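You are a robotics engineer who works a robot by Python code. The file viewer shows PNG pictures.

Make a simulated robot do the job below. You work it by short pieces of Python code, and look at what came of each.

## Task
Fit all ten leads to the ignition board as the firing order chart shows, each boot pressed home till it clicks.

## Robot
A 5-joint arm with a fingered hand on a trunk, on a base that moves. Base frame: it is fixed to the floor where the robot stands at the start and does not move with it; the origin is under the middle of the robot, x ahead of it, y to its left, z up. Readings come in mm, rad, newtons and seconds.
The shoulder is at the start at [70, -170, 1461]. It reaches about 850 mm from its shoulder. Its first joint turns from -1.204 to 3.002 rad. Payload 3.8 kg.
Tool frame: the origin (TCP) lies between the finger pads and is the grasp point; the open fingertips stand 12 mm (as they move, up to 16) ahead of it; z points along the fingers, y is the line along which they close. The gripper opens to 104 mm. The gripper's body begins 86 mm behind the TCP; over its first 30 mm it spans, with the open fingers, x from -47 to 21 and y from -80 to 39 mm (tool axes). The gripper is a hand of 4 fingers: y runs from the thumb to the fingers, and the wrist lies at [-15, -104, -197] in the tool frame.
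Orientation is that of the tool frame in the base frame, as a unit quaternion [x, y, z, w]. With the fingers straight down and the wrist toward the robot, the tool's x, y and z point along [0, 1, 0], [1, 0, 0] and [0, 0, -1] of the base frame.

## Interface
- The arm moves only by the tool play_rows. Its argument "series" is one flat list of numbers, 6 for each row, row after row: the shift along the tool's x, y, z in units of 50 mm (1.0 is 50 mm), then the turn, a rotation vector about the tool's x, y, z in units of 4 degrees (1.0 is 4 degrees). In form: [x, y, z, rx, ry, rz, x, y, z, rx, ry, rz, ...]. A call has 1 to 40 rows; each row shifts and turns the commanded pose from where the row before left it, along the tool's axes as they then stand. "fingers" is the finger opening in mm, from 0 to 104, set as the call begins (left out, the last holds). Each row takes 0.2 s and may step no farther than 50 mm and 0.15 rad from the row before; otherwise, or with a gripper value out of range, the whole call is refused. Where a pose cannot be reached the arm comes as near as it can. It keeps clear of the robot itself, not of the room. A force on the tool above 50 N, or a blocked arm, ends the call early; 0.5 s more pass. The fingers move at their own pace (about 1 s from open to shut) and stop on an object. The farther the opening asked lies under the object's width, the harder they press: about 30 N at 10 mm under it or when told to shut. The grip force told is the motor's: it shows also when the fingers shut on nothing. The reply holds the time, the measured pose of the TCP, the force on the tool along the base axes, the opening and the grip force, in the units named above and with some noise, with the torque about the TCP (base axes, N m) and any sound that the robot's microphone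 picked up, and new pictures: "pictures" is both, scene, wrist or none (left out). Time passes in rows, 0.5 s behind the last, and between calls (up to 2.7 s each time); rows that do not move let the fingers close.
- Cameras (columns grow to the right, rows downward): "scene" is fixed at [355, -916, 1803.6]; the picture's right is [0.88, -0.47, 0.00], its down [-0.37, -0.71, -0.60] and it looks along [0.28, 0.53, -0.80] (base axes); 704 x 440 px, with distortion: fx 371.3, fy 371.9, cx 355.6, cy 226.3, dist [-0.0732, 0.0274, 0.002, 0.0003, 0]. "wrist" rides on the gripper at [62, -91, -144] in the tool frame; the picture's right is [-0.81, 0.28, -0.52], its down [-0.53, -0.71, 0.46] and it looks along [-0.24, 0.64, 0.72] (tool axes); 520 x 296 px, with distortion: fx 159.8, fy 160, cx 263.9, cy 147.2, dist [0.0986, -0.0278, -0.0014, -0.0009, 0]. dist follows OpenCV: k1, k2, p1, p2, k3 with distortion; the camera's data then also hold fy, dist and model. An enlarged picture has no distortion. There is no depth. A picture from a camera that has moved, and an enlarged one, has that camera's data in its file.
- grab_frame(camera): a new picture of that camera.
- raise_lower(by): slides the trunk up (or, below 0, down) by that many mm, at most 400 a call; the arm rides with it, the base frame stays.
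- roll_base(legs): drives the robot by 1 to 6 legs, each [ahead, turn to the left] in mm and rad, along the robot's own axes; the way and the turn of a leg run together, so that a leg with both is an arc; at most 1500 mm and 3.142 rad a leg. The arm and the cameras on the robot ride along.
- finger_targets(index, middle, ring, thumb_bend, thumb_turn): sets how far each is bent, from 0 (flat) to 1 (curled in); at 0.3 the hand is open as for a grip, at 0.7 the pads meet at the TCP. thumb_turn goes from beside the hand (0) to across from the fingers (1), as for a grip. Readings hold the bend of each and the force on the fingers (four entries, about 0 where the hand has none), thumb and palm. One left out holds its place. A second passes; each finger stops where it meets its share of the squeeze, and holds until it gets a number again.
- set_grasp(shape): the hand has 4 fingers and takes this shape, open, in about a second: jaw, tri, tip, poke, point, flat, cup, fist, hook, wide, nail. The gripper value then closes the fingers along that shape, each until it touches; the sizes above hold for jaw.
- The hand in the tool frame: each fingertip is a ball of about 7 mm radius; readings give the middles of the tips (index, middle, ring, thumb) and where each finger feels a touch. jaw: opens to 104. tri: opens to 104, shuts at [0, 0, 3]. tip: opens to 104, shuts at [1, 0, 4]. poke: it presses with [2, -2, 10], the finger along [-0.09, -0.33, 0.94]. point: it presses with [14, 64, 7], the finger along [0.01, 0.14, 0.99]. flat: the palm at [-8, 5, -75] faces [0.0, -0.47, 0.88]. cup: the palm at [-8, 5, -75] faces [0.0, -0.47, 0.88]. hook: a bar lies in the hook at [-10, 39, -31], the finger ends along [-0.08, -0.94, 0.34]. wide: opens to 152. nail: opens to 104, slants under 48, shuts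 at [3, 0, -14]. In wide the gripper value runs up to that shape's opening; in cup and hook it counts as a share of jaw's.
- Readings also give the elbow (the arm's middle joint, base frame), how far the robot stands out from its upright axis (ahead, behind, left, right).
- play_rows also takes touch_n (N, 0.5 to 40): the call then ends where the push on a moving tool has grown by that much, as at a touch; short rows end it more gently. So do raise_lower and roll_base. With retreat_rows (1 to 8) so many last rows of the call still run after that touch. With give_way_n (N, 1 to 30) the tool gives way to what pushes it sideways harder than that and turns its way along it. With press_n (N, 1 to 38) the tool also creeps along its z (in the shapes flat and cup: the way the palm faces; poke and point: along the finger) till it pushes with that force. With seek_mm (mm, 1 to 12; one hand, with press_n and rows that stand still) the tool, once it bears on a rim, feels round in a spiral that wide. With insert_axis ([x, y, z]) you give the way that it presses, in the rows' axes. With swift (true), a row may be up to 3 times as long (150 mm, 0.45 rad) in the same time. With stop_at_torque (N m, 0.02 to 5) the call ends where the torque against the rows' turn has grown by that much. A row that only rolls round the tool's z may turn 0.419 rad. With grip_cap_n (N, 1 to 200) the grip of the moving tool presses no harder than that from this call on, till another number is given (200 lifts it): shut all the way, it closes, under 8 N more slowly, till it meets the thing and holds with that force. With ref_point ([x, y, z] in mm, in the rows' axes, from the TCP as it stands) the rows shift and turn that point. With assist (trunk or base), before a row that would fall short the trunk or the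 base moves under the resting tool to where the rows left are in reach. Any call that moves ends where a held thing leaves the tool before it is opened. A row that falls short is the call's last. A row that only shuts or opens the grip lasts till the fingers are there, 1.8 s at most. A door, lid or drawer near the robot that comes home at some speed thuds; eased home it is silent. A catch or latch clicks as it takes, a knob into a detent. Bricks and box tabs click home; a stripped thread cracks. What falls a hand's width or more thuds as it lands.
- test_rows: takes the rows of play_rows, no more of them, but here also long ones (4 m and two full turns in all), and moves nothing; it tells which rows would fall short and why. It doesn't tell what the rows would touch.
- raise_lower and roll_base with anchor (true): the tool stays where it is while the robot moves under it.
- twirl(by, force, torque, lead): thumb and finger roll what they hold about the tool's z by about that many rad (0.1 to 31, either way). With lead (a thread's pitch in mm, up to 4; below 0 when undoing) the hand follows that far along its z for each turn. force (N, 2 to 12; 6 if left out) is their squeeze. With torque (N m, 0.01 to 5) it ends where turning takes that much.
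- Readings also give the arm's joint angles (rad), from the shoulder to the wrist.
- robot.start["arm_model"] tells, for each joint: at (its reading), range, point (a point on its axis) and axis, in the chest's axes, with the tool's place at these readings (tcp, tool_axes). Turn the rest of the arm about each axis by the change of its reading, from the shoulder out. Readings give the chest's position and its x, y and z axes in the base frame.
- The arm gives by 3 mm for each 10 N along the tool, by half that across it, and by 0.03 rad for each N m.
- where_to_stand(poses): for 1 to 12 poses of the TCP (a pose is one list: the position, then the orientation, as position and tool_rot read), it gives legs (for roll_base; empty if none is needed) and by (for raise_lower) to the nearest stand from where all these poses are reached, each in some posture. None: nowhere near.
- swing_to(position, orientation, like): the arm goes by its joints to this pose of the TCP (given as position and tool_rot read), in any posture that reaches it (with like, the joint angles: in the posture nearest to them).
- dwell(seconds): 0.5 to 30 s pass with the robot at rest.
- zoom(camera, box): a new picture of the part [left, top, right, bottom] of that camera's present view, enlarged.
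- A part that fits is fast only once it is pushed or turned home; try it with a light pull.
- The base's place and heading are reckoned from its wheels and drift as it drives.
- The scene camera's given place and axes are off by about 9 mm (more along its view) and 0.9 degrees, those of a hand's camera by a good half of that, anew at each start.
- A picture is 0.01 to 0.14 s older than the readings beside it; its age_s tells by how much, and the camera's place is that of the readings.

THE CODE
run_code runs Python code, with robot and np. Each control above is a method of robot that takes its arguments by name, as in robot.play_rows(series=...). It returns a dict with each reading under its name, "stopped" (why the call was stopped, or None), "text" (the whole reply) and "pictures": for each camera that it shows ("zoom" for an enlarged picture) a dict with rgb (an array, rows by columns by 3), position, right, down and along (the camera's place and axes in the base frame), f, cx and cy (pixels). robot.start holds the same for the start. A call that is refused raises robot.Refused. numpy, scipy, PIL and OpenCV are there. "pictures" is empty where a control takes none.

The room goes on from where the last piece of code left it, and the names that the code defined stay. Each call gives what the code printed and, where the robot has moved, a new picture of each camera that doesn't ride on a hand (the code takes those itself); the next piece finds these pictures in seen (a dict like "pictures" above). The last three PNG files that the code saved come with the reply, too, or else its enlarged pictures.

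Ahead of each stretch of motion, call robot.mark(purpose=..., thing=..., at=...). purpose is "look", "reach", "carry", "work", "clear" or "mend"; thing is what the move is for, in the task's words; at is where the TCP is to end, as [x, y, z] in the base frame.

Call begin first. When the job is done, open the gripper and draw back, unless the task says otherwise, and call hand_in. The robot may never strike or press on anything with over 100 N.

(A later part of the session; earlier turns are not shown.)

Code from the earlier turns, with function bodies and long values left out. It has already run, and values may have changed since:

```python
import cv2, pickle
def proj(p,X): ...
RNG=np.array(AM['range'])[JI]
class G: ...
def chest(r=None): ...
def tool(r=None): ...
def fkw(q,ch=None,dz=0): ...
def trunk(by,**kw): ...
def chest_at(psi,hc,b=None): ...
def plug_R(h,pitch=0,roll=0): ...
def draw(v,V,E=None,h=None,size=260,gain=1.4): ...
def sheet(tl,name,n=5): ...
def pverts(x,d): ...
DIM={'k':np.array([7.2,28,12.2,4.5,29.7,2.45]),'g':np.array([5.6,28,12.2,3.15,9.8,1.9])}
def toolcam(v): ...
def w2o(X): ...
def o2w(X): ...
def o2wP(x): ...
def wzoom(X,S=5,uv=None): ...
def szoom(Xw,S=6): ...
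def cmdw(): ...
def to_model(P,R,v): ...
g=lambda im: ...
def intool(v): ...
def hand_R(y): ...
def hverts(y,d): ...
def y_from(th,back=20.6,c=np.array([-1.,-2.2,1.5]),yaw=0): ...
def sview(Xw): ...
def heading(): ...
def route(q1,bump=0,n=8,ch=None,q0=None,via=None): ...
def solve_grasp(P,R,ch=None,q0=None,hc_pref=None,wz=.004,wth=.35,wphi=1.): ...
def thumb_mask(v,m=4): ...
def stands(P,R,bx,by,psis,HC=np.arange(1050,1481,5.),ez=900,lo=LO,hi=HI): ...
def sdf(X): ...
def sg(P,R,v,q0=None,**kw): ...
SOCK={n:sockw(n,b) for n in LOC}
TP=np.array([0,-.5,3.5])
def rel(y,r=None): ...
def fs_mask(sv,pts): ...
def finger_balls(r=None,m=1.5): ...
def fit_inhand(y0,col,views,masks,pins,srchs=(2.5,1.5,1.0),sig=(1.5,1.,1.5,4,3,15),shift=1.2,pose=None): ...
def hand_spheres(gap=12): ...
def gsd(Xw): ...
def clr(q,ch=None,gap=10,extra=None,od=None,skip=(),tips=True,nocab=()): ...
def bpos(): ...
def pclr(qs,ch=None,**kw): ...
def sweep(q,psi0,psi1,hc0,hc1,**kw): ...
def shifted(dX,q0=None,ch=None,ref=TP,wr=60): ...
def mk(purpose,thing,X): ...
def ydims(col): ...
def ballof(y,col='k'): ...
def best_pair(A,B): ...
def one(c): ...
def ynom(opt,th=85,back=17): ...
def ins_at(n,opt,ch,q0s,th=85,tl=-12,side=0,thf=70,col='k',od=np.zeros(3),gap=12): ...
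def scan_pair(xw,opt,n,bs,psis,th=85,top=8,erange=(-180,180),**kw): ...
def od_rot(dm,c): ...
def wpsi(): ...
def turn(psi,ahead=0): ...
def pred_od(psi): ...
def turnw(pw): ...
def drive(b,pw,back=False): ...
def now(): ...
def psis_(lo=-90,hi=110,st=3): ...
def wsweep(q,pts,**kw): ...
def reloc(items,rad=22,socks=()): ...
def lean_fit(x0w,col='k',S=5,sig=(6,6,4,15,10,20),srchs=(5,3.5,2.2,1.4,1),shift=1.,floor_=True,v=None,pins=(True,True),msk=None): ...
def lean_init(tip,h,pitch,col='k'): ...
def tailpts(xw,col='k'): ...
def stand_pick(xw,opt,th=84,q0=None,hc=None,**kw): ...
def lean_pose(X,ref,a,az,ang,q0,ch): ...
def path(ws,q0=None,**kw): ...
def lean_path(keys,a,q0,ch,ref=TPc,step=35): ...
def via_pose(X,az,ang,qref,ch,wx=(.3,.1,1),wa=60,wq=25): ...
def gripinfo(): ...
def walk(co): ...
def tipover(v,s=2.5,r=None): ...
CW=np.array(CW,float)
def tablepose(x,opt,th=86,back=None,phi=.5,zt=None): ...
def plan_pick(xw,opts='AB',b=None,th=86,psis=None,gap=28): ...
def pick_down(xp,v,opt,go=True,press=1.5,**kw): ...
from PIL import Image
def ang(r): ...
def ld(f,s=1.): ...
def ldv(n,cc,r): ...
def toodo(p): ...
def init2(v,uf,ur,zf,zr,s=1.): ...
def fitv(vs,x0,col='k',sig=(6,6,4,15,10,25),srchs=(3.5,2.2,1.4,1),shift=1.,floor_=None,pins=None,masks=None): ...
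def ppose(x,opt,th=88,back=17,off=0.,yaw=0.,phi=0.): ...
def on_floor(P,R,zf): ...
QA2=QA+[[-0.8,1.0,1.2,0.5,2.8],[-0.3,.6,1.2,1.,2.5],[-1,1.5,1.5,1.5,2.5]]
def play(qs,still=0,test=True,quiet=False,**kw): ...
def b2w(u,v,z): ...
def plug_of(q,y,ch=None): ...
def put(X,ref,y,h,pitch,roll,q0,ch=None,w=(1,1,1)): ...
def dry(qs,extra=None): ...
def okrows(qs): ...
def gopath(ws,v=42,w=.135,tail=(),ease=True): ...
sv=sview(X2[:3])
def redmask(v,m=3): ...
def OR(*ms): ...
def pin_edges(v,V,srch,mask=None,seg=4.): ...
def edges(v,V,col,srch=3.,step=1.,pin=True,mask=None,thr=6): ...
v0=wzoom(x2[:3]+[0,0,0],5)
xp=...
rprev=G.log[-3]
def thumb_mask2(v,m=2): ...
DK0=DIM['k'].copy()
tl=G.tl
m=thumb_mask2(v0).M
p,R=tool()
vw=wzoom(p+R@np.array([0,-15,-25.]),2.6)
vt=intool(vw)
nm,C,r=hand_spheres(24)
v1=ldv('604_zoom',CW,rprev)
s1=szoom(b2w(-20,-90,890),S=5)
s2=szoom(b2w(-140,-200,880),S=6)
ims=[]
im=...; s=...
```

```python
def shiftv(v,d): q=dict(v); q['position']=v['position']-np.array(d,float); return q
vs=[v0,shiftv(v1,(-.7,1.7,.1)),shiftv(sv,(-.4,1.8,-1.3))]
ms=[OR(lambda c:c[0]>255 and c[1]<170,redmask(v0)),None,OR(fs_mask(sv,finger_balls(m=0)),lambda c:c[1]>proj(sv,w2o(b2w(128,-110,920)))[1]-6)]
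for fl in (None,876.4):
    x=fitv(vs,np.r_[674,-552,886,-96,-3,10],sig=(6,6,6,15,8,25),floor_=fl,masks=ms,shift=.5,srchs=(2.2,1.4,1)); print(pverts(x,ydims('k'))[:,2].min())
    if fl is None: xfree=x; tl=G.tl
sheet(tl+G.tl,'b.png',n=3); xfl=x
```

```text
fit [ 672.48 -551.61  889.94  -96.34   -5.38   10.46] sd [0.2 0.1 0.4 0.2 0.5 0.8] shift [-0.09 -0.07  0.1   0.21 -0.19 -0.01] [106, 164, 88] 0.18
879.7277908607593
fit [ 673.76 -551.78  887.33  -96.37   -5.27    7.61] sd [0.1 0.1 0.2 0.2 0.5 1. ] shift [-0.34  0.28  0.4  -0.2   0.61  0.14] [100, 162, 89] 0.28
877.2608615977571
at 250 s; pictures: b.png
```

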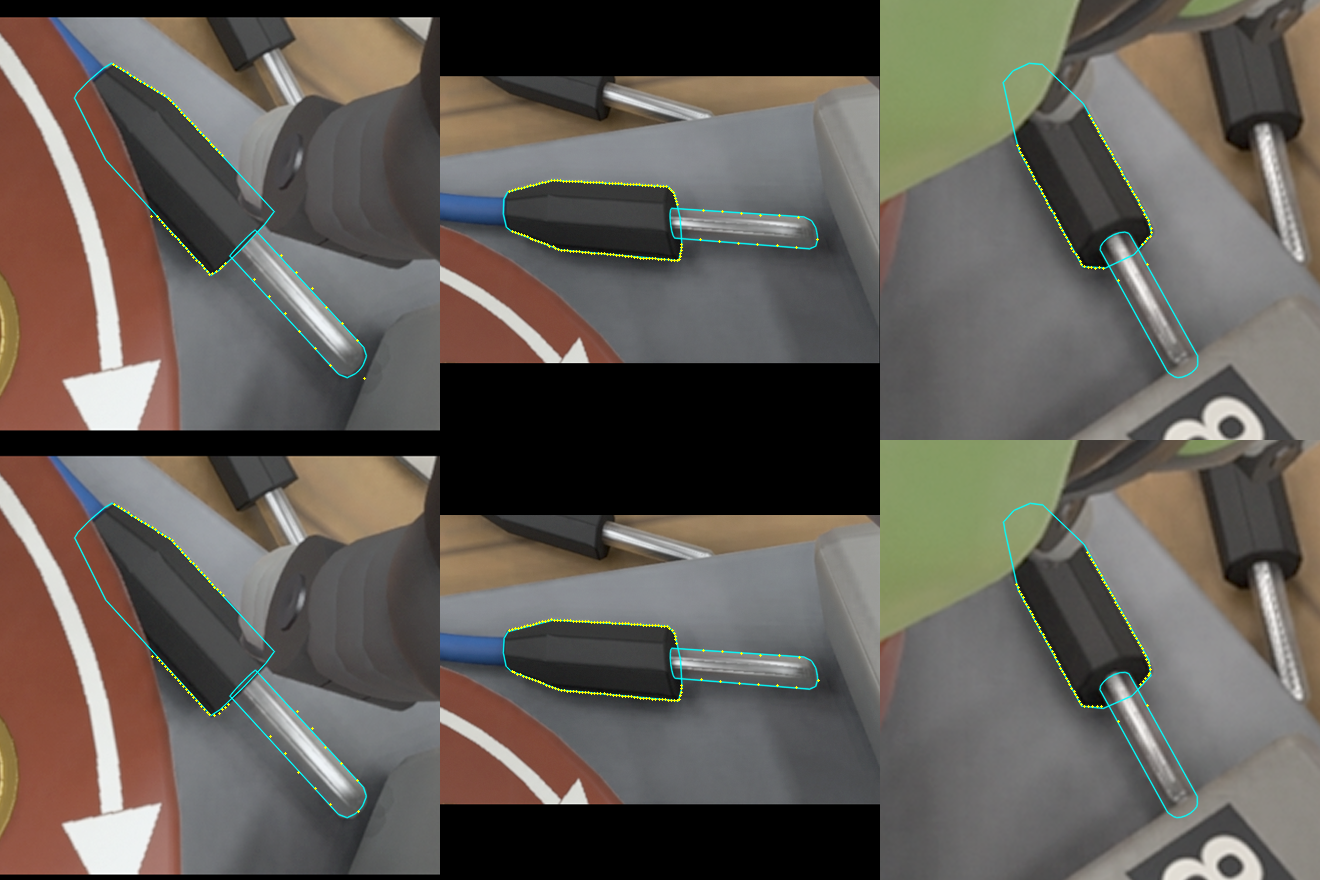

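```python
_sdfA=sdf if '_sdfA' not in globals() else _sdfA
def sdf(X):
    D=_sdfA(X); D['plate']=_sdfA(np.asarray(X)-[0,0,4.1])['plate']; return D
print(sdf(np.array([b2w(0,100,885.)]))['plate'])
ZP=875.1
def hand_spheres(gap=12):
    h=gap/2-5.; S=[]
    def chain(n,pts,m=2):
        for i,(a,b) in enumerate(zip(pts[:-1],pts[1:])):
            for t in np.arange(m)/m: S.append((n+str(i),*(np.array(a)*(1-t)+np.array(b)*t)))
        S.append((n+str(len(pts)-1),*pts[-1]))
    chain('idx',[(8.5,12+h,4,6.8),(8.5,21+h*.8,-3,7.8),(9.5,31+h*.5,-22,8.8),(11,30,-58,11.5)])
    chain('mid',[(-8.5,12+h,4,6.8),(-9.3,22+h*.8,-4,7.8),(-10,35+h*.5,-24,8.8),(-11,31,-60,11.5)])
    chain('ring',[(-25.5,-5,-60,7),(-26,-1,-43,8),(-28,18,-38,9),(-30,33,-37,9),(-33,27,-64,12)],1)
    chain('th',[(0,-13.5-h,2.3,7),(0,-21-h*.85,-7,9),(-1,-28-h*.45,-27,11),(-3,-31.5,-58,17)])
    S+=[('palm',-13,8,-86,32),('palm2',-13,-25,-106,33),('palm3',-15,-50,-128,36),('flange',-15,-71,-153,42),('wrist',-15,-104,-197,47),('cam',66,-99,-152,19),('stalk',38,-98,-165,12)]
    return [s[0] for s in S],np.array([s[1:4] for s in S],float),np.array([s[4] for s in S],float)
import functools
HS=functools.lru_cache(None)(hand_spheres)
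im=cv2.resize(g(vw['rgb']),None,fx=2,fy=2,interpolation=cv2.INTER_CUBIC); nm,C,r=hand_spheres(24)
for n_,c,b in zip(nm,C,r):
    if n_[:2] in('th',): u=proj(vt,c)*2+.5; cv2.circle(im,(int(u[0]),int(u[1])),int(b*2*vw['f']/((c-vt['position'])@vt['along'])),(0,255,255),1,cv2.LINE_AA)
Image.fromarray(im).save('a.png')
xp=(xfree+xfl)/2; xq=xp.copy(); xq[4]=-2
for yaw,sh_ in ((20,3),(23,4),(27,4),(27,2)):
    Pc,Rc=on_floor(*ppose(xq,'A',90,16,0,yaw),ZP+1.3+.3); Pc=Pc+sh_*Rc[:,1]; Pm,Rm=to_model(Pc,Rc,v0)
    q,dz,e=solve_grasp(Pm,Rm,hc_pref=chest()[0][2]-60); print(yaw,sh_,Pc,q,dz,e,clr(q,chest_at(heading(),chest()[0][2]+dz),28,skip=('plate',)), 'offset',(xp[:3]-16*plug_R(*xp[3:5])[:,0]-(Pc+Rc@TP))@Rc)
```

```text
[9.7]
20 3 [ 678.26 -534.86  889.42] [-0.98  1.77  1.8  -0.41  1.96] -53.03675154289455 [ 0.  0. -0.  0. -0.  0.] ((-1.2, 'th3', 'cap'), (39.7, 'palm3', '1')) offset [-0.1  -3.02 -1.23]
23 4 [ 679.17 -534.4   889.42] [-0.97  1.76  1.78 -0.36  1.9 ] -53.72862254361549 [ 0.  0. -0.  0. -0.  0.] ((0.6, 'th3', 'cap'), (41.9, 'palm3', '1')) offset [-0.1  -4.02 -1.23]
27 4 [ 679.06 -534.1   889.42] [-0.95  1.73  1.76 -0.3   1.82] -53.793659836151406 [ 0.  0. -0. -0. -0.  0.] ((2.2, 'th3', 'cap'), (44.5, 'palm2', '1')) offset [-0.1  -4.03 -1.23]
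27 2 [ 677.19 -534.81  889.42] [-0.95  1.73  1.76 -0.3   1.81] -52.49753032989925 [ 0.  0. -0. -0. -0.  0.] ((1.2, 'th3', 'cap'), (44.2, 'palm2', '1')) offset [-0.1  -2.03 -1.23]
at 250 s; pictures: a.png
```

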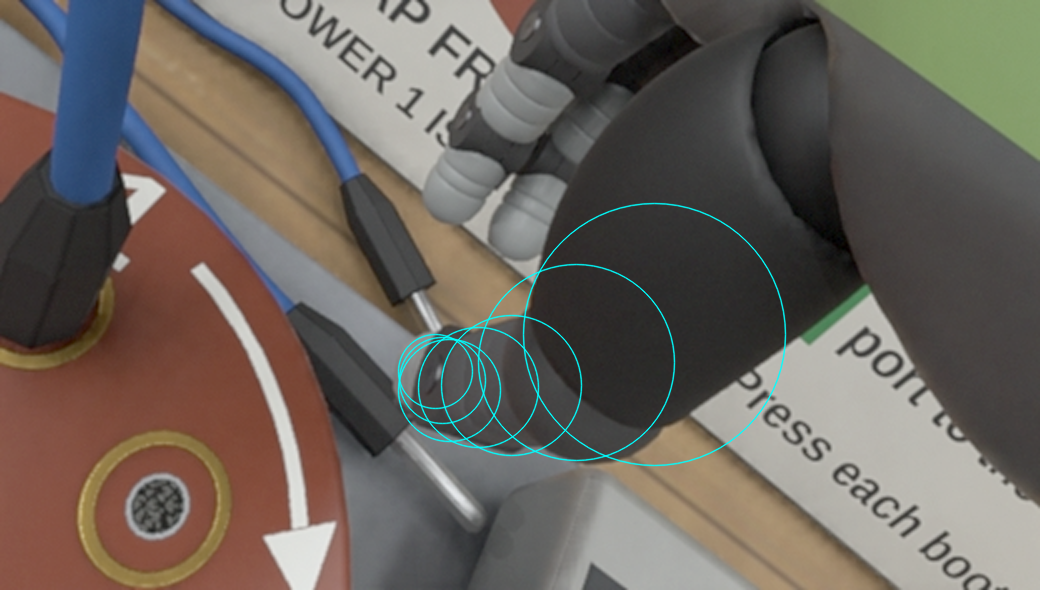

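```python
Pc,Rc=on_floor(*ppose(xq,'A',90,16,0,25),ZP+1.3); Pc=Pc+4.5*Rc[:,1]; Pm,Rm=to_model(Pc,Rc,v0)
q,dz,e=solve_grasp(Pm,Rm,hc_pref=chest()[0][2]-54); print(q,dz,e)
play([(G.q+q)/2,q],fingers=29,test=False); print(G.q-q, cmdw()[0]-Pm)
trunk(Pm[2]-cmdw()[0][2],touch_n=5)
v=wzoom(xp[:3]+[0,8,0],5); sv=sview(o2w(xp[:3]))
Image.fromarray(np.hstack([cv2.resize(g(v['rgb']),(900,512)),cv2.resize(g(sv['rgb']),(816,512))])).save('a.png'); print(G.last['finger forces'],G.last['fingertips'])
```

```text
[-0.96  1.75  1.77 -0.33  1.86] -54.37573046298937 [-0. -0.  0. -0.  0. -0.]
t 250.4 stop None pos [ 680.7 -532.2  942.8] F [0.3, -0.5, -0.1] M [-0.03, -0.01, 0.0] gap 27.7 grip 0.1 hc 1364.0 psi 28.1 
[-0.    0.01  0.   -0.01  0.01] [ 1.41  1.46 55.36]
t 254.5 stop the force on the tool changed by as much as was asked; the commanded pose is now the measured one pos [ 679.4 -533.   889.7] F [0.3, -0.7, 0.1] M [0.01, 0.01, -0.02] gap 28.4 grip 0.0 hc 1311.0 psi 28.1 {'touch': [[13.0, 21.5, 12.3], None, None, None]}
[0.5, 0.0, 0.1, 0.1, 0.1, 0.0] [[8.7, 20.5, 4.2], [-8.7, 20.5, 3.8], [-25.4, -6.7, -55.4], [0.2, -23.1, 3.2]]
at 254 s; pictures: scene, a.png
```

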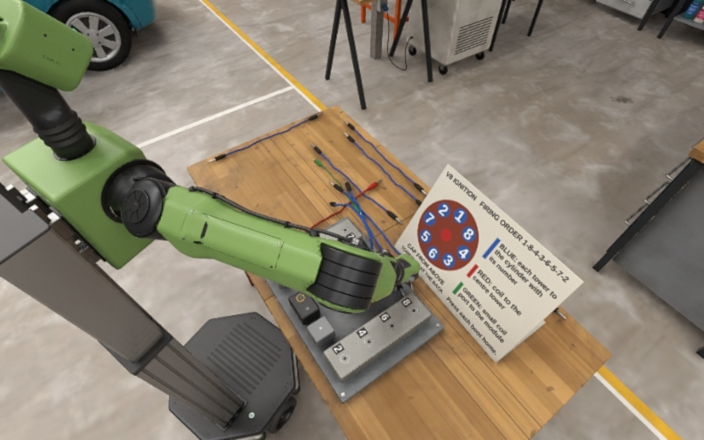

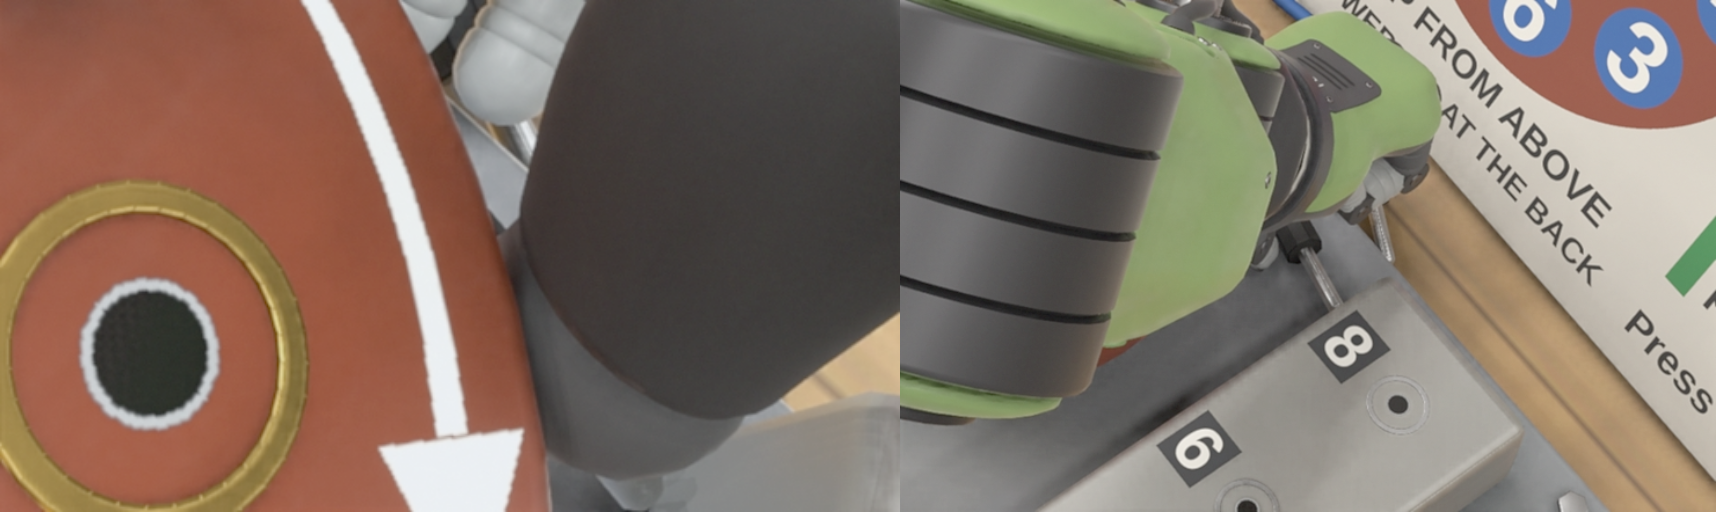

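```python
q1_=shifted(np.array([0,0,-1.6]))
play([q1_],still=3,fingers=0,grip_cap_n=22,test=False); print(G.last['finger forces'],G.last['fingertips'],G.last.get('touch'))
if G.last['finger_gap']>5:
    mk('carry','blue lead to cylinder 8',SOCK['c8']+[0,0,50])
    trunk(48); print(G.last['finger forces'],G.last['fingertips'],G.last.get('touch'))
    p,R=tool(); v=wzoom(p+R@np.array([-3,0,3]),6); sv=sview(o2w(p+R@np.array([-15,0,3])))
    y=ynom('A',90,16)
    y,sh,n,res=fit_inhand(y,'k',[v,sv],[OR(thumb_mask(v,-8),redmask(v)),fs_mask(sv,finger_balls(m=-1))],(False,True),sig=(3,1.,3,8,6,30)); print(y,sh,n,res); rel(y); sheet(G.tl,'a.png')
```

```text
t 255.7 stop None pos [ 683.4 -533.9  889.7] F [2.9, 0.3, 5.8] M [0.13, -0.05, -0.05] gap 14.6 grip 22.5 hc 1311.3 psi 28.1 {'mean force': [3.09, -0.1, 7.92], 'touch': [[12.0, 13.6, 9.1], [-6.3, 4.0, 3.1], None, [-2.4, -8.9, 2.9]]}
[9.6, 3.4, 0.1, 0.1, 6.6, 0.0] [[9.6, 15.0, 4.1], [-7.9, 11.0, 4.0], [-25.4, -7.3, -55.5], [-0.4, -14.8, 2.0]] [[12.0, 13.6, 9.1], [-6.3, 4.0, 3.1], None, [-2.4, -8.9, 2.9]]
t 256.9 stop None pos [ 680.5 -533.9  936.1] F [0.3, 0.1, -0.9] M [0.0, -0.02, 0.0] gap 9.6 grip 22.0 hc 1359.0 psi 28.1 {'touch': [[10.3, 9.5, 4.5], [-9.5, 6.8, 2.9], None, [-2.5, -8.3, 2.4]]}
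[10.9, 9.3, 0.0, 0.1, 20.2, 0.1] [[10.0, 13.0, 3.3], [-9.4, 11.5, 3.7], [-24.8, -5.5, -64.8], [-1.5, -12.7, 1.9]] [[10.3, 9.5, 4.5], [-9.5, 6.8, 2.9], None, [-2.5, -8.3, 2.4]]
[-12.79  -1.74   2.06  85.94   1.83  10.81] [ 1.36 -1.23  0.01] [79, 37] 1.88
   index back 22.2 boot outward by -2.8 side 15.5
   middle back 2.8 boot outward by -1.9 side 13.3
   thumb back 11.6 boot outward by -0.6 side -10.6
at 257 s; pictures: scene, a.png
```

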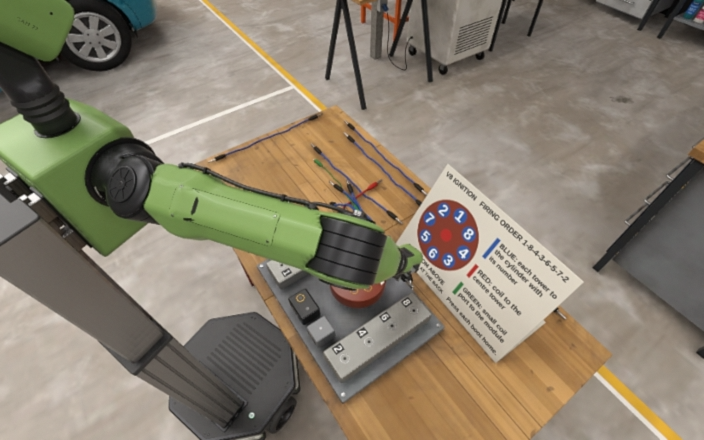

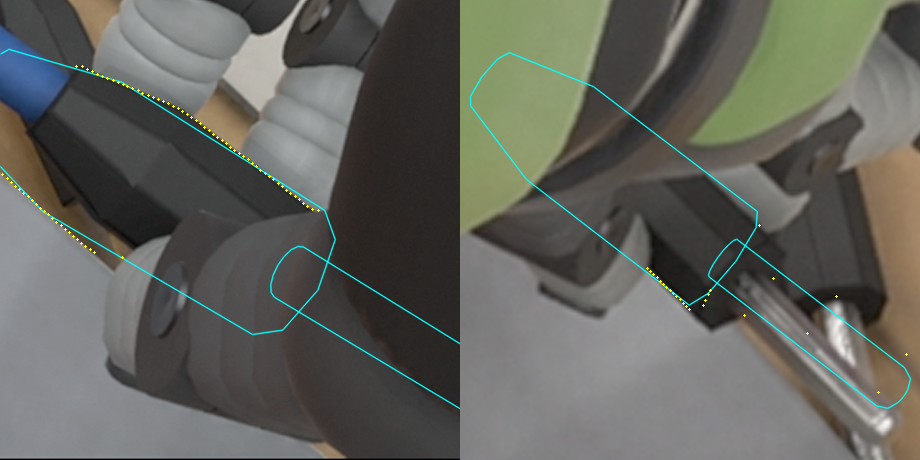

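```python
best=[]
for bk in (20,22):
  for z0 in (3.5,6):
    y0=y_from(90,bk,np.array([0,-.5,z0]),yaw=-3)
    y,sh,n,res=fit_inhand(y0,'k',[v,sv],[OR(thumb_mask(v,-8),redmask(v)),fs_mask(sv,finger_balls(m=-1))],(False,True),sig=(3,1.,3,8,6,30),srchs=(1.6,1.2,.9)); print(y,sh,n,res); best.append((res,y,G.tl))
res,y,tl=min(best,key=lambda b:b[0]); rel(y); sheet(tl+[draw(v,hverts(y,ydims('k'))@toolcam(v)[1].T+toolcam(v)[0]+1000*0,size=460,h=140)*0+cv2.resize(g(v['rgb'])[:,80:376],(460,460))],'a.png')
```

```text
[-20.38  -2.43   3.34  94.46 -10.3    1.22] [0.18 1.67 0.69] [86, 61] 0.29
[-19.79  -1.03   1.81  92.36   3.14  -1.09] [0.18 0.45 0.26] [48, 70] 0.58
[-19.92  -1.73   3.77  83.8   -2.4   -4.7 ] [0.6  0.46 0.43] [84, 71] 0.4
[-23.61  -1.62   8.49  88.24  -5.14  22.09] [ 1.79 -0.08  0.66] [19, 61] 0.48
   index back 32.6 boot outward by 2.4 side 9.6
   middle back 13.3 boot outward by 0.5 side 11.6
   thumb back 16.6 boot outward by 2.9 side -13.2
at 257 s; pictures: a.png
```

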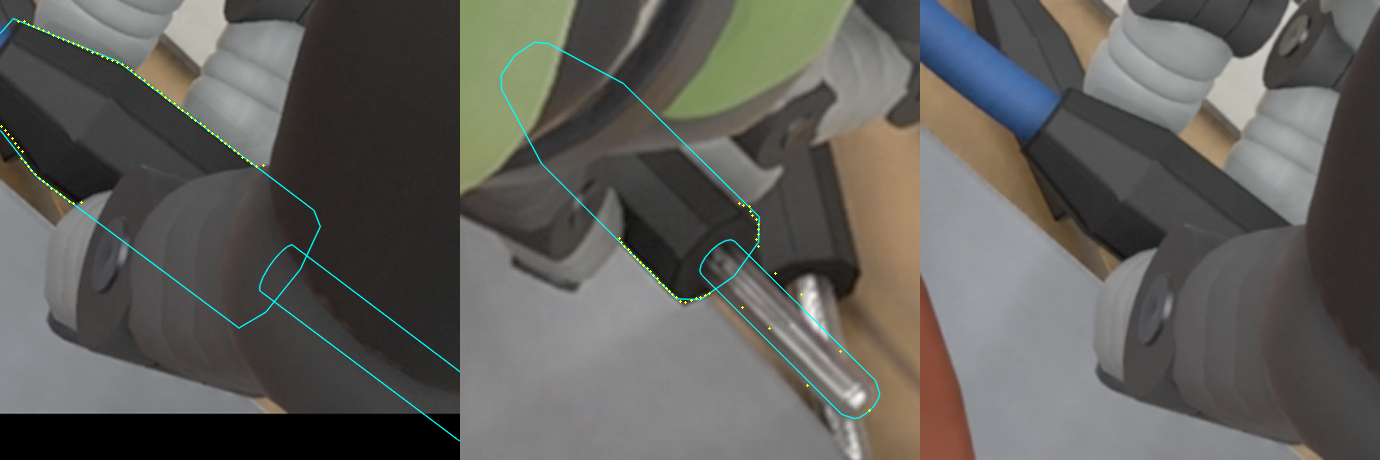

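```python
a=hand_R(y)[:,0]; refS=y[:3]+a*10; off=np.array([.4,-1.8,1.3])
Xs=w2o(b2w(120,-114,920.1+3.3))+off
print('now',plug_of(G.q,y),cmdw()[0]+cmdw()[1]@refS,Xs)
qS=put(Xs,refS,y,-88,-8,0,G.q); qU=put(Xs+[0,2,7],refS,y,-88,-8,0,qS); print(qS,plug_of(qS,y),clr(qS,gap=24))
qM=put(.5*(cmdw()[0]+cmdw()[1]@refS+Xs)+[0,0,7],refS,y,-86,-6,0,G.q)
qs=gopath([qM,qU],v=14,w=.06,tail=[(qU+qS)/2,qS]); print(len(qs),pclr(qs,extra=[[*(y[:3]+a*27),3.2]]))
assert pclr(qs)[0][0]>2
play(qs,test=False); print(G.last['finger forces'],G.last['fingertips'],G.last.get('touch'))
p,R=tool(); sv=sview(o2w(p+R@np.array([-15,0,3]))); v=wzoom(p+R@np.array([-3,0,3]),5)
Image.fromarray(np.hstack([cv2.resize(g(v['rgb']),(900,512)),cv2.resize(g(sv['rgb']),(816,512))])).save('a.png')
```

```text
now [ 684.65 -554.1   933.44  -81.87   -6.58    1.34] [ 686.05 -563.93  934.59] [ 669.44 -591.02  924.7 ]
[-0.99  1.72  1.81 -0.5   1.89] [ 669.28 -581.14  922.85  -88.87  -10.14    3.41] ((11.8, 'mid0', 'bankR'), (58.5, 'palm2', '1'))
7 ((4.2, 'plug', 'bankR', 6), (49.9, 'palm2', '1', 1))
t 258.6 stop None pos [ 667.9 -560.9  923.2] F [-0.1, -1.0, 0.1] M [0.02, 0.02, -0.01] gap 9.6 grip 21.5 hc 1357.8 psi 28.1 {'touch': [[9.2, 9.2, 3.3], [-9.7, 6.0, 3.2], None, [-2.2, -7.9, 3.1]]}
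[12.0, 8.6, 0.0, 0.1, 20.0, 0.0] [[9.3, 13.2, 4.4], [-9.4, 11.5, 3.7], [-25.1, -4.0, -65.1], [-0.1, -12.5, 2.9]] [[9.2, 9.2, 3.3], [-9.7, 6.0, 3.2], None, [-2.2, -7.9, 3.1]]
at 259 s; pictures: scene, a.png
```

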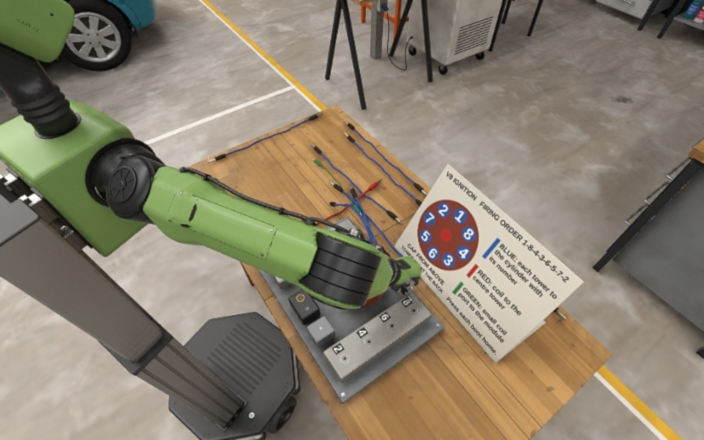

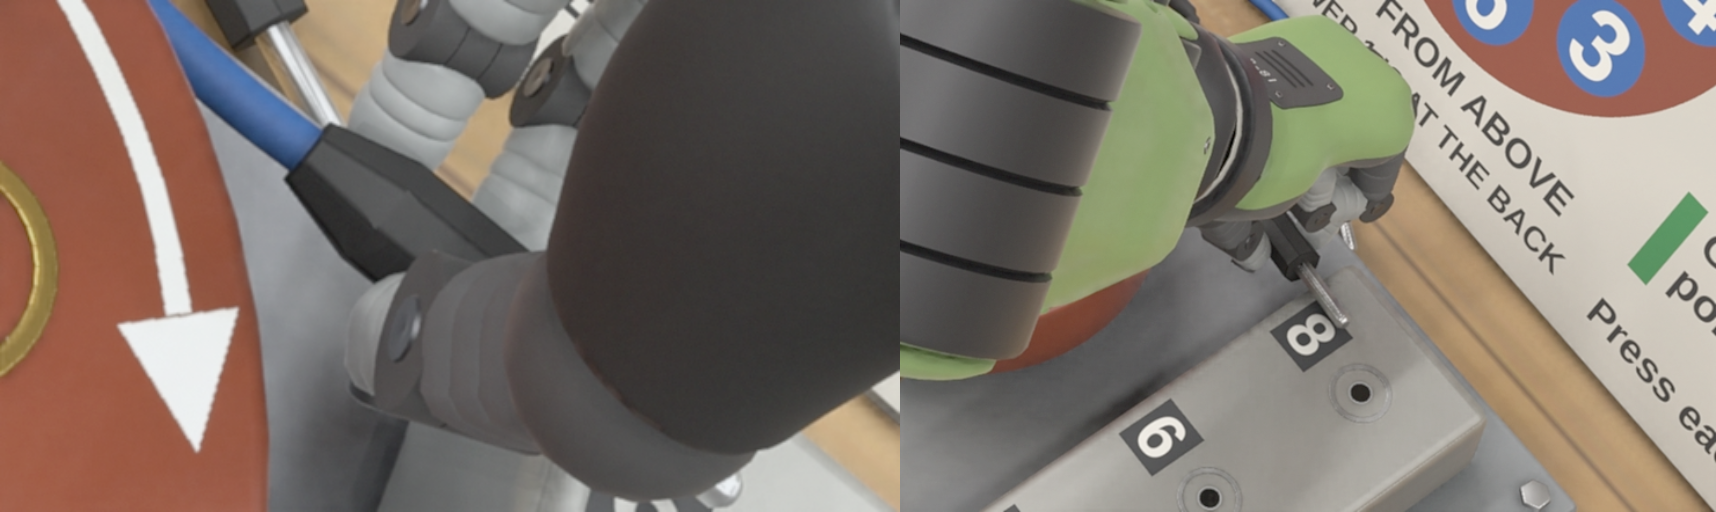

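```python
v=wzoom(p+R@np.array([2,0,3]),6)
best=[]
for yw in (-10,-4):
  for z0 in (2,4.5):
    y0=y_from(92,20,np.array([0,-.5,z0]),yaw=yw)
    y1,sh,n,res=fit_inhand(y0,'k',[v,sv],[OR(thumb_mask(v,-8),redmask(v)),fs_mask(sv,finger_balls(m=-1))],(False,True),sig=(3,1.,3,8,6,30),srchs=(2,1.4,.9)); print(y1,sh,n,res); best.append((res-.002*sum(n),y1,G.tl))
res,y,tl=min(best,key=lambda b:b[0]); rel(y); sheet(tl,'a.png')
```

```text
[-19.59  -4.51   1.08  95.37 -12.36  -2.8 ] [-0.7   0.85 -0.16] [82, 94] 0.27
[-19.68  -4.31   1.38  95.5  -12.45  -2.23] [-0.84  0.98 -0.15] [82, 93] 0.25
[-20.06  -3.34   2.92  93.66 -11.31  -0.07] [-1.48  1.41 -0.11] [85, 93] 0.19
[-20.27  -3.03   3.42  94.27 -11.74   1.62] [-1.62  1.89 -0.06] [83, 94] 0.25
   index back 32.1 boot outward by 0.4 side 10.3
   middle back 13.4 boot outward by -0.1 side 12.2
   thumb back 17.7 boot outward by 1.3 side -12.6
at 259 s; pictures: a.png
```

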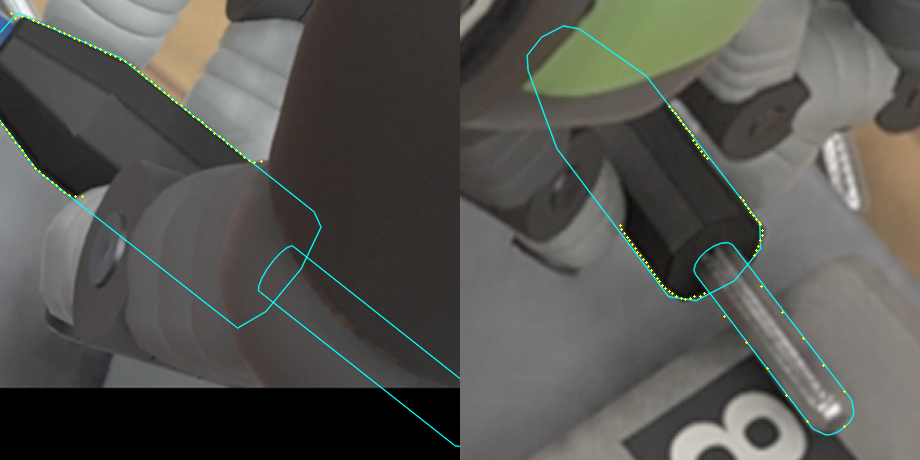

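```python
print(plug_of(G.q,y), (cmdw()[0]+cmdw()[1]@(y[:3]+hand_R(y)[:,0]*10))-Xs)
mk('reach','blue lead for cylinder 8',cmdw()[0]+[0,-4,-3])
play([shifted(np.array([0,0,-.8]))],still=2,fingers=23,test=False); print(G.last['finger forces'],G.last['fingertips'],G.last.get('touch'))
p,R=tool(); sv=sview(o2w(p+R@np.array([-15,0,3]))); v=wzoom(p+R@np.array([2,0,3]),5.5)
Image.fromarray(np.hstack([cv2.resize(g(v['rgb']),(900,512)),cv2.resize(g(sv['rgb']),(816,512))])).save('a.png')
```

```text
[ 668.67 -581.35  922.24  -90.24   -9.45    2.42] [-0.81 -0.2  -0.82]
t 260.0 stop None pos [ 667.9 -560.9  922.7] F [0.1, -0.7, 0.0] M [0.03, 0.05, 0.0] gap 22.4 grip 0.0 hc 1357.9 psi 28.1 {'mean force': [-0.08, 0.26, -0.15]}
[0.0, 0.0, 0.0, 0.1, 0.1, 0.0] [[9.0, 18.7, 4.1], [-10.7, 17.2, 3.6], [-25.3, -5.7, -61.5], [-0.7, -19.9, 3.2]] None
at 260 s; pictures: scene, a.png
```

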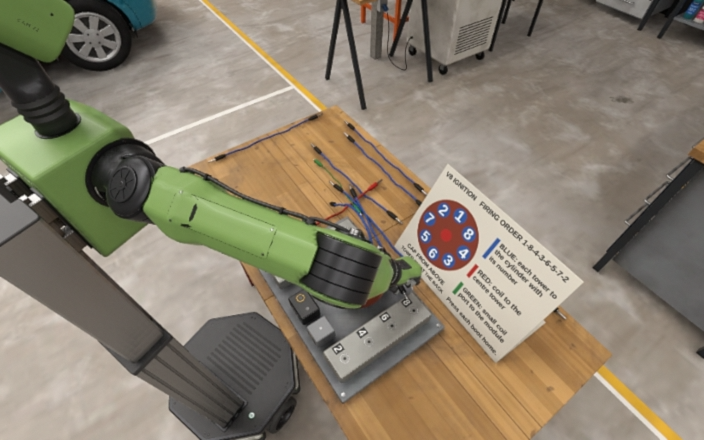

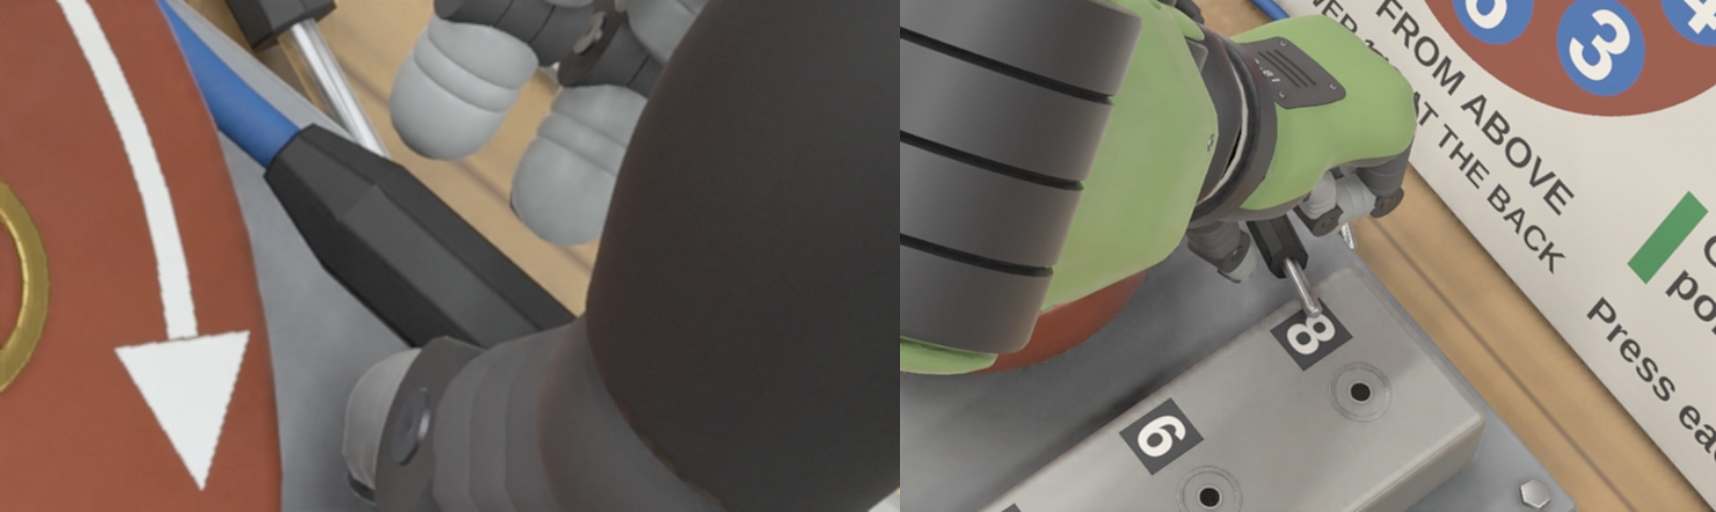

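```python
sv2=shiftv(sv,(-.4,1.8,-1.3))
cand=[]
for pt in (-12,-20):
  for dz in (0,-4):
    x0=np.r_[667,-576,919+dz,-94,pt,0]
    x=fitv([v,sv2],x0,sig=(5,5,5,10,8,25),masks=[OR(thumb_mask(v,-8),redmask(v)),fs_mask(sv2,finger_balls(m=-1))],pins=[False,True],shift=1.,srchs=(3,2,1.4,.9)); cand.append((x,G.tl))
sheet(cand[0][1]+cand[3][1],'a.png',n=4)
```

```text
fit [ 665.21 -576.3   917.07 -101.3   -18.72    2.84] sd [0.5 0.2 0.7 0.4 0.4 1.3] shift [0.77 0.28 0.43] [88, 76] 0.23
fit [ 665.44 -576.34  916.77 -101.26  -18.69    3.22] sd [0.5 0.2 0.7 0.4 0.4 1.3] shift [0.66 0.39 0.43] [88, 75] 0.23
fit [ 665.31 -576.25  916.9  -101.65  -19.09    3.47] sd [0.5 0.2 0.6 0.4 0.4 1.4] shift [0.71 0.22 0.39] [88, 76] 0.19
fit [ 665.37 -576.07  916.75 -102.69  -20.17    4.64] sd [0.5 0.2 0.6 0.3 0.4 1.3] shift [0.61 0.1  0.32] [89, 83] 0.21
at 260 s; pictures: a.png
```

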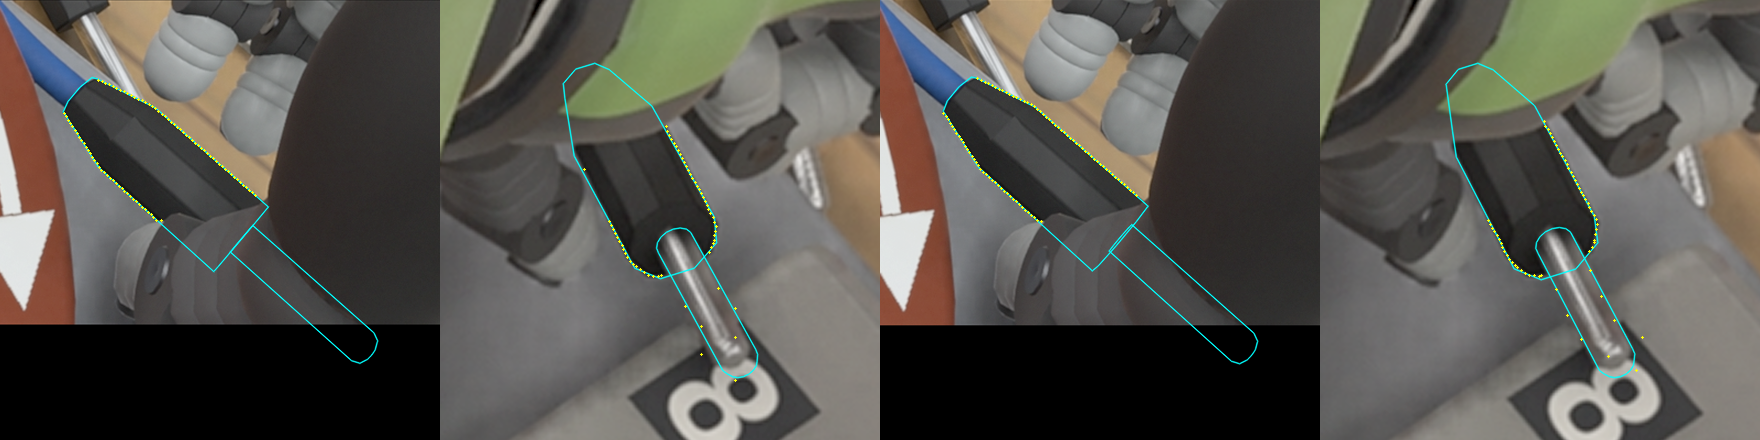

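```python
xp=np.mean([c[0] for c in cand[:3]],0)
for th in (86,90,94):
  for yaw in (0,8,15):
    Pc,Rc=ppose(xp,'A',th,16,-2,yaw); Pm,Rm=to_model(Pc,Rc,v)
    q,dz,e=solve_grasp(Pm,Rm,hc_pref=chest()[0][2]); q2,e2=sg(Pm,Rm,None)
    print(th,yaw,Pc,q,'dz %.0f'%dz,clr(q,chest_at(heading(),chest()[0][2]+dz),23),'| arm only',e2[3:],clr(q2,gap=23)[0])
chw=chest_at(wpsi(),chest()[0][2],bpos())
for thf in (78,84,90): k_=ins_at('c8','A',chw,[[-0.31,1,.62,1.3,2.42]],th=90,tl=thf-90,thf=thf); print(thf,k_)
```

```text
86 0 [ 668.92 -560.98  913.13] [-1.12  1.85  1.85 -0.69  2.45] dz -7 ((0.3, 'mid0', 'bankR'), (34.8, 'cam', '1')) | arm only [ 1.4 26.1 -1.5] (0.7, 'mid0', 'bankR')
86 8 [ 668.85 -560.9   913.13] [-1.12  1.87  1.85 -0.7   2.3 ] dz -9 ((3.9, 'mid0', 'bankR'), (39.0, 'cam', '1')) | arm only [ 1.1 21.6 -1.7] (4.2, 'mid0', 'bankR')
86 15 [ 668.78 -560.84  913.13] [-1.12  1.89  1.87 -0.73  2.16] dz -12 ((6.5, 'mid0', 'bankR'), (44.7, 'cam', '1')) | arm only [ 0.8 17.9 -2.4] (6.6, 'mid0', 'bankR')
90 0 [ 668.9  -561.07  913.17] [-1.12  1.85  1.84 -0.68  2.45] dz -7 ((0.5, 'mid0', 'bankR'), (34.9, 'cam', '1')) | arm only [ 1.2 22.4 -1.5] (0.8, 'mid0', 'bankR')
90 8 [ 668.84 -561.    913.17] [-1.12  1.87  1.85 -0.68  2.3 ] dz -8 ((4.1, 'mid0', 'bankR'), (39.0, 'cam', '1')) | arm only [ 0.9 17.9 -1.7] (4.3, 'mid0', 'bankR')
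90 15 [ 668.79 -560.94  913.17] [-1.12  1.89  1.86 -0.7   2.16] dz -10 ((6.6, 'mid0', 'bankR'), (44.2, 'cam', '1')) | arm only [ 0.6 14.2 -2.4] (6.7, 'mid0', 'bankR')
94 0 [ 668.88 -561.17  913.2 ] [-1.12  1.85  1.84 -0.67  2.46] dz -6 ((0.6, 'mid0', 'bankR'), (35.0, 'cam', '1')) | arm only [ 1.  18.7 -1.5] (0.9, 'mid0', 'bankR')
94 8 [ 668.84 -561.1   913.2 ] [-1.12  1.87  1.84 -0.67  2.3 ] dz -7 ((4.2, 'mid0', 'bankR'), (39.0, 'cam', '1')) | arm only [ 0.7 14.2 -1.7] (4.4, 'mid0', 'bankR')
94 15 [ 668.79 -561.04  913.2 ] [-1.12  1.89  1.85 -0.68  2.17] dz -9 ((6.7, 'mid0', 'bankR'), (43.9, 'cam', '1')) | arm only [ 0.4 10.5 -2.5] (6.8, 'mid0', 'bankR')
78 {'q': array([-0.34,  0.97,  0.69,  1.18,  2.35]), 'q2': array([-0.29,  0.91,  0.6 ,  1.17,  2.32]), 'e': 80, 'e2': 75, 'hard': (15.0, 'ring3', 'bankR'), 'soft': (135.8, 'th0', '1'), 'm': 0.3476650377354429}
84 {'q': array([-0.25,  0.92,  0.56,  1.28,  2.39]), 'q2': array([-0.19,  0.86,  0.46,  1.28,  2.35]), 'e': 78, 'e2': 72, 'hard': (12.8, 'ring2', 'bankR'), 'soft': (139.5, 'th0', '1'), 'm': 0.20634693512255908}
90 None
at 260 s; pictures: none, as the robot has not moved
```

```python
XW=o2wP(xp)
for th,yaw in ((88,10),(94,10),(94,18)):
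    P,R=ppose(XW,'A',th,16,-2,yaw); print(th,yaw)
    for ps,hc,q,E in stands(P,R,*bpos(),psis_(-40,110,3),lo=RNG[:,0]+.04,hi=RNG[:,1]-.04):
        ch=chest_at(ps,hc,bpos()); k_=ins_at('c8','A',ch,QA2+[[-0.31,1,.62,1.3,2.42]],th=th,tl=-12,thf=78)
        print('  psi %.0f hc %.0f'%(ps,hc),q,clr(q,ch,23,od=np.zeros(3)),(k_['e'],k_['q2'],k_['hard']) if k_ else None)
```

```text
88 10
  psi 7 hc 1193 [ 0.41  0.39  2.   -1.79 -0.02] ((-26.1, 'elbow', 'mod'), (17.9, 'palm3', '1')) (69, array([-0.33,  1.2 ,  1.54,  0.42,  2.55]), (17.7, 'ring2', 'bankR'))
  psi 10 hc 1278 [ 0.22  0.44  1.91 -1.54  0.11] ((-1.4, 'th2', 'cap'), (18.0, 'palm3', '1')) (63, array([-0.32,  0.99,  1.4 ,  0.44,  2.38]), (17.6, 'ring2', 'bankR'))
  psi 13 hc 1326 [ 0.11  0.49  1.84 -1.4   0.22] ((-1.4, 'th2', 'cap'), (18.0, 'palm3', '1')) (63, array([-0.3 ,  0.89,  1.22,  0.55,  2.3 ]), (17.6, 'ring2', 'bankR'))
  psi 16 hc 1361 [ 0.03  0.54  1.78 -1.29  0.31] ((-1.3, 'th2', 'cap'), (18.0, 'palm3', '1')) (64, array([-0.27,  0.83,  1.05,  0.68,  2.25]), (17.6, 'ring2', 'bankR'))
  psi 19 hc 1388 [-0.04  0.58  1.72 -1.2   0.41] ((-1.3, 'th2', 'cap'), (18.0, 'palm3', '1')) (65, array([-0.24,  0.79,  0.87,  0.8 ,  2.22]), (17.6, 'ring2', 'bankR'))
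  psi 22 hc 1410 [-0.11  0.62  1.68 -1.14  0.5 ] ((-1.3, 'th2', 'cap'), (18.0, 'palm3', '1')) (66, array([-0.19,  0.76,  0.68,  0.92,  2.2 ]), (17.6, 'ring2', 'bankR'))
  psi 25 hc 1427 [-0.17  0.66  1.64 -1.08  0.59] ((-1.3, 'th2', 'cap'), (18.0, 'palm3', '1')) (66, array([-0.13,  0.73,  0.47,  1.05,  2.18]), (17.6, 'ring2', 'bankR'))
  psi 28 hc 1441 [-0.23  0.7   1.6  -1.03  0.68] ((-1.3, 'th2', 'cap'), (18.0, 'palm3', '1')) None
  psi 31 hc 1452 [-0.29  0.74  1.58 -0.99  0.78] ((-1.3, 'th2', 'cap'), (18.0, 'palm3', '1')) None
  psi 34 hc 1461 [-0.36  0.78  1.55 -0.95  0.88] ((-1.3, 'th2', 'cap'), (18.0, 'palm3', '1')) None
  psi 37 hc 1468 [-0.43  0.82  1.53 -0.92  0.98] ((-1.3, 'th2', 'cap'), (18.0, 'palm3', '1')) None
  psi 40 hc 1472 [-0.5   0.86  1.52 -0.89  1.08] ((-1.3, 'th2', 'cap'), (18.0, 'palm3', '1')) None
  psi 43 hc 1474 [-0.58  0.9   1.52 -0.87  1.2 ] ((-1.3, 'th2', 'cap'), (18.0, 'palm3', '1')) None
  psi 46 hc 1473 [-0.67  0.94  1.52 -0.85  1.32] ((-1.3, 'th2', 'cap'), (18.0, 'palm3', '1')) None
  psi 49 hc 1469 [-0.77  0.99  1.53 -0.84  1.45] ((-1.3, 'th2', 'cap'), (18.0, 'palm3', '1')) None
  psi 52 hc 1460 [-0.9   1.06  1.56 -0.83  1.62] ((-1.3, 'th2', 'cap'), (18.0, 'palm3', '1')) None
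94 10
  psi 1 hc 1240 [ 0.4   0.24  1.88 -1.63 -0.06] ((1.9, 'th2', 'cap'), (31.3, 'palm3', '1')) (42, array([-0.2 ,  0.81,  1.76, -0.14,  2.24]), (7.7, 'flange', 'bankR'))
  psi 4 hc 1333 [ 0.24  0.29  1.74 -1.35  0.03] ((1.9, 'th2', 'cap'), (31.4, 'palm3', '1')) (44, array([-0.18,  0.67,  1.44,  0.15,  2.11]), (7.7, 'flange', 'bankR'))
  psi 7 hc 1387 [ 0.16  0.33  1.63 -1.18  0.11] ((1.9, 'th2', 'cap'), (31.4, 'palm3', '1')) (46, array([-0.15,  0.62,  1.19,  0.35,  2.06]), (7.7, 'flange', 'bankR'))
  psi 10 hc 1424 [ 0.11  0.37  1.54 -1.06  0.19] ((2.0, 'th2', 'cap'), (31.4, 'palm3', '1')) (47, array([-0.1 ,  0.59,  0.97,  0.53,  2.04]), (8.1, 'flange', 'bankR'))
  psi 13 hc 1451 [ 0.07  0.41  1.47 -0.97  0.26] ((2.0, 'th2', 'cap'), (31.4, 'palm3', '1')) (48, array([-0.05,  0.57,  0.74,  0.69,  2.03]), (8.7, 'flange', 'bankR'))
  psi 16 hc 1472 [ 0.02  0.45  1.42 -0.9   0.33] ((2.0, 'th2', 'cap'), (31.4, 'palm3', '1')) (49, array([0.03, 0.56, 0.47, 0.86, 2.01]), (9.0, 'flange', 'bankR'))
  psi 49 hc 1441 [-1.    1.21  1.62 -0.74  1.81] ((2.0, 'th2', 'cap'), (31.4, 'palm3', '1')) None
  psi 49 hc 1467 [-0.85  1.05  1.52 -0.71  1.61] ((2.0, 'th2', 'cap'), (31.4, 'palm3', '1')) None
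94 18
  psi -5 hc 1373 [ 0.3   0.09  1.54 -1.16 -0.28] ((4.2, 'th2', 'cap'), (38.1, 'palm3', '1')) (30, array([-0.02,  0.35,  1.35,  0.06,  1.8 ]), (7.7, 'flange', 'bankR'))
  psi -2 hc 1476 [ 0.27  0.12  1.21 -0.81 -0.23] ((4.2, 'th2', 'cap'), (38.1, 'palm3', '1')) (31, array([0.16, 0.3 , 0.7 , 0.53, 1.74]), (7.7, 'flange', 'bankR'))
  psi 40 hc 1398 [-1.02  1.44  1.76 -0.72  1.78] ((5.1, 'th2', 'cap'), (38.8, 'palm3', '1')) None
  psi 43 hc 1428 [-0.91  1.22  1.66 -0.68  1.58] ((4.3, 'th2', 'cap'), (38.2, 'palm3', '1')) None
at 260 s; pictures: none, as the robot has not moved
```

```python
Pc,Rc=ppose(xp,'A',90,16,-2,12); Pm,Rm=to_model(Pc,Rc,v)
qg,dz,e=solve_grasp(Pm,Rm,q0=np.array([-0.23,0.7,1.6,-1.03,0.68]),hc_pref=1450); print(qg,dz,e); hc2=chest()[0][2]+dz; ch2=chest_at(heading(),hc2); print(hc2,clr(qg,ch2,23))
def along(q0,ch,P,R,d,**kw):
    q,_,e=solve_grasp(P+d,R,ch=ch,q0=q0,hc_pref=ch[0][2],wz=30,wth=.6,wphi=.8); return q,e
for h in (15,30,50): q,e=along(qg,ch2,Pm,Rm,-Rm[:,2]*h); print(h,q,e,clr(q,ch2,23))
q30=along(qg,ch2,Pm,Rm,-Rm[:,2]*26)[0]; q50=along(qg,ch2,Pm,Rm,-Rm[:,2]*55)[0]
ws=route(q50,bump=0,ch=ch2,n=5)+[q30]; qs=path(ws); print(len(qs),pclr(qs,ch2,gap=24),sweep(G.q,heading(),heading(),chest()[0][2],hc2,gap=23))
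for q in qs: print(q,fkw(q,ch2)[0])
```

```text
[-0.21  0.66  1.48 -0.88  0.64] 116.28725369363929 [-0.  0. -0. -0. -0.  0.]
1474.1872536936394 ((1.9, 'th2', 'cap'), (25.0, 'palm3', '1'))
15 [-0.22  0.68  1.54 -0.93  0.65] [-0.   0.  -0.  -0.  -0.5  0.3] ((3.8, 'th2', 'cap'), (25.5, 'palm3', '1'))
30 [-0.23  0.69  1.6  -0.99  0.66] [-0.   0.  -0.  -0.  -0.9  0.6] ((6.9, 'th1', 'cap'), (27.4, 'palm3', '1'))
50 [-0.24  0.71  1.67 -1.06  0.67] [-0.   0.  -0.  -0.1 -1.6  0.9] ((13.8, 'th1', 'cap'), (29.3, 'palm2', '1'))
8 ((5.7, 'th1', 'cap', 7), (26.7, 'palm3', '1', 7)) ((11.3, 'mid0', 'bankR', 0.0), (58.8, 'palm2', '1', 0.0))
[-0.94  1.63  1.81 -0.49  1.83] [ 666.35 -563.52 1037.97]
[-0.82  1.43  1.81 -0.5   1.68] [ 664.36 -561.27 1031.92]
[-0.65  1.17  1.81 -0.6   1.44] [ 665.88 -557.02 1015.71]
[-0.5   0.96  1.79 -0.77  1.16] [ 668.23 -552.    996.18]
[-0.38  0.84  1.76 -0.91  0.94] [ 669.32 -548.5   981.67]
[-0.28  0.75  1.72 -1.03  0.75] [ 672.08 -544.3   974.54]
[-0.23  0.7   1.65 -1.05  0.66] [ 668.64 -547.39  953.33]
[-0.23  0.69  1.58 -0.97  0.66] [ 670.21 -553.56  937.89]
at 260 s; pictures: none, as the robot has not moved
```

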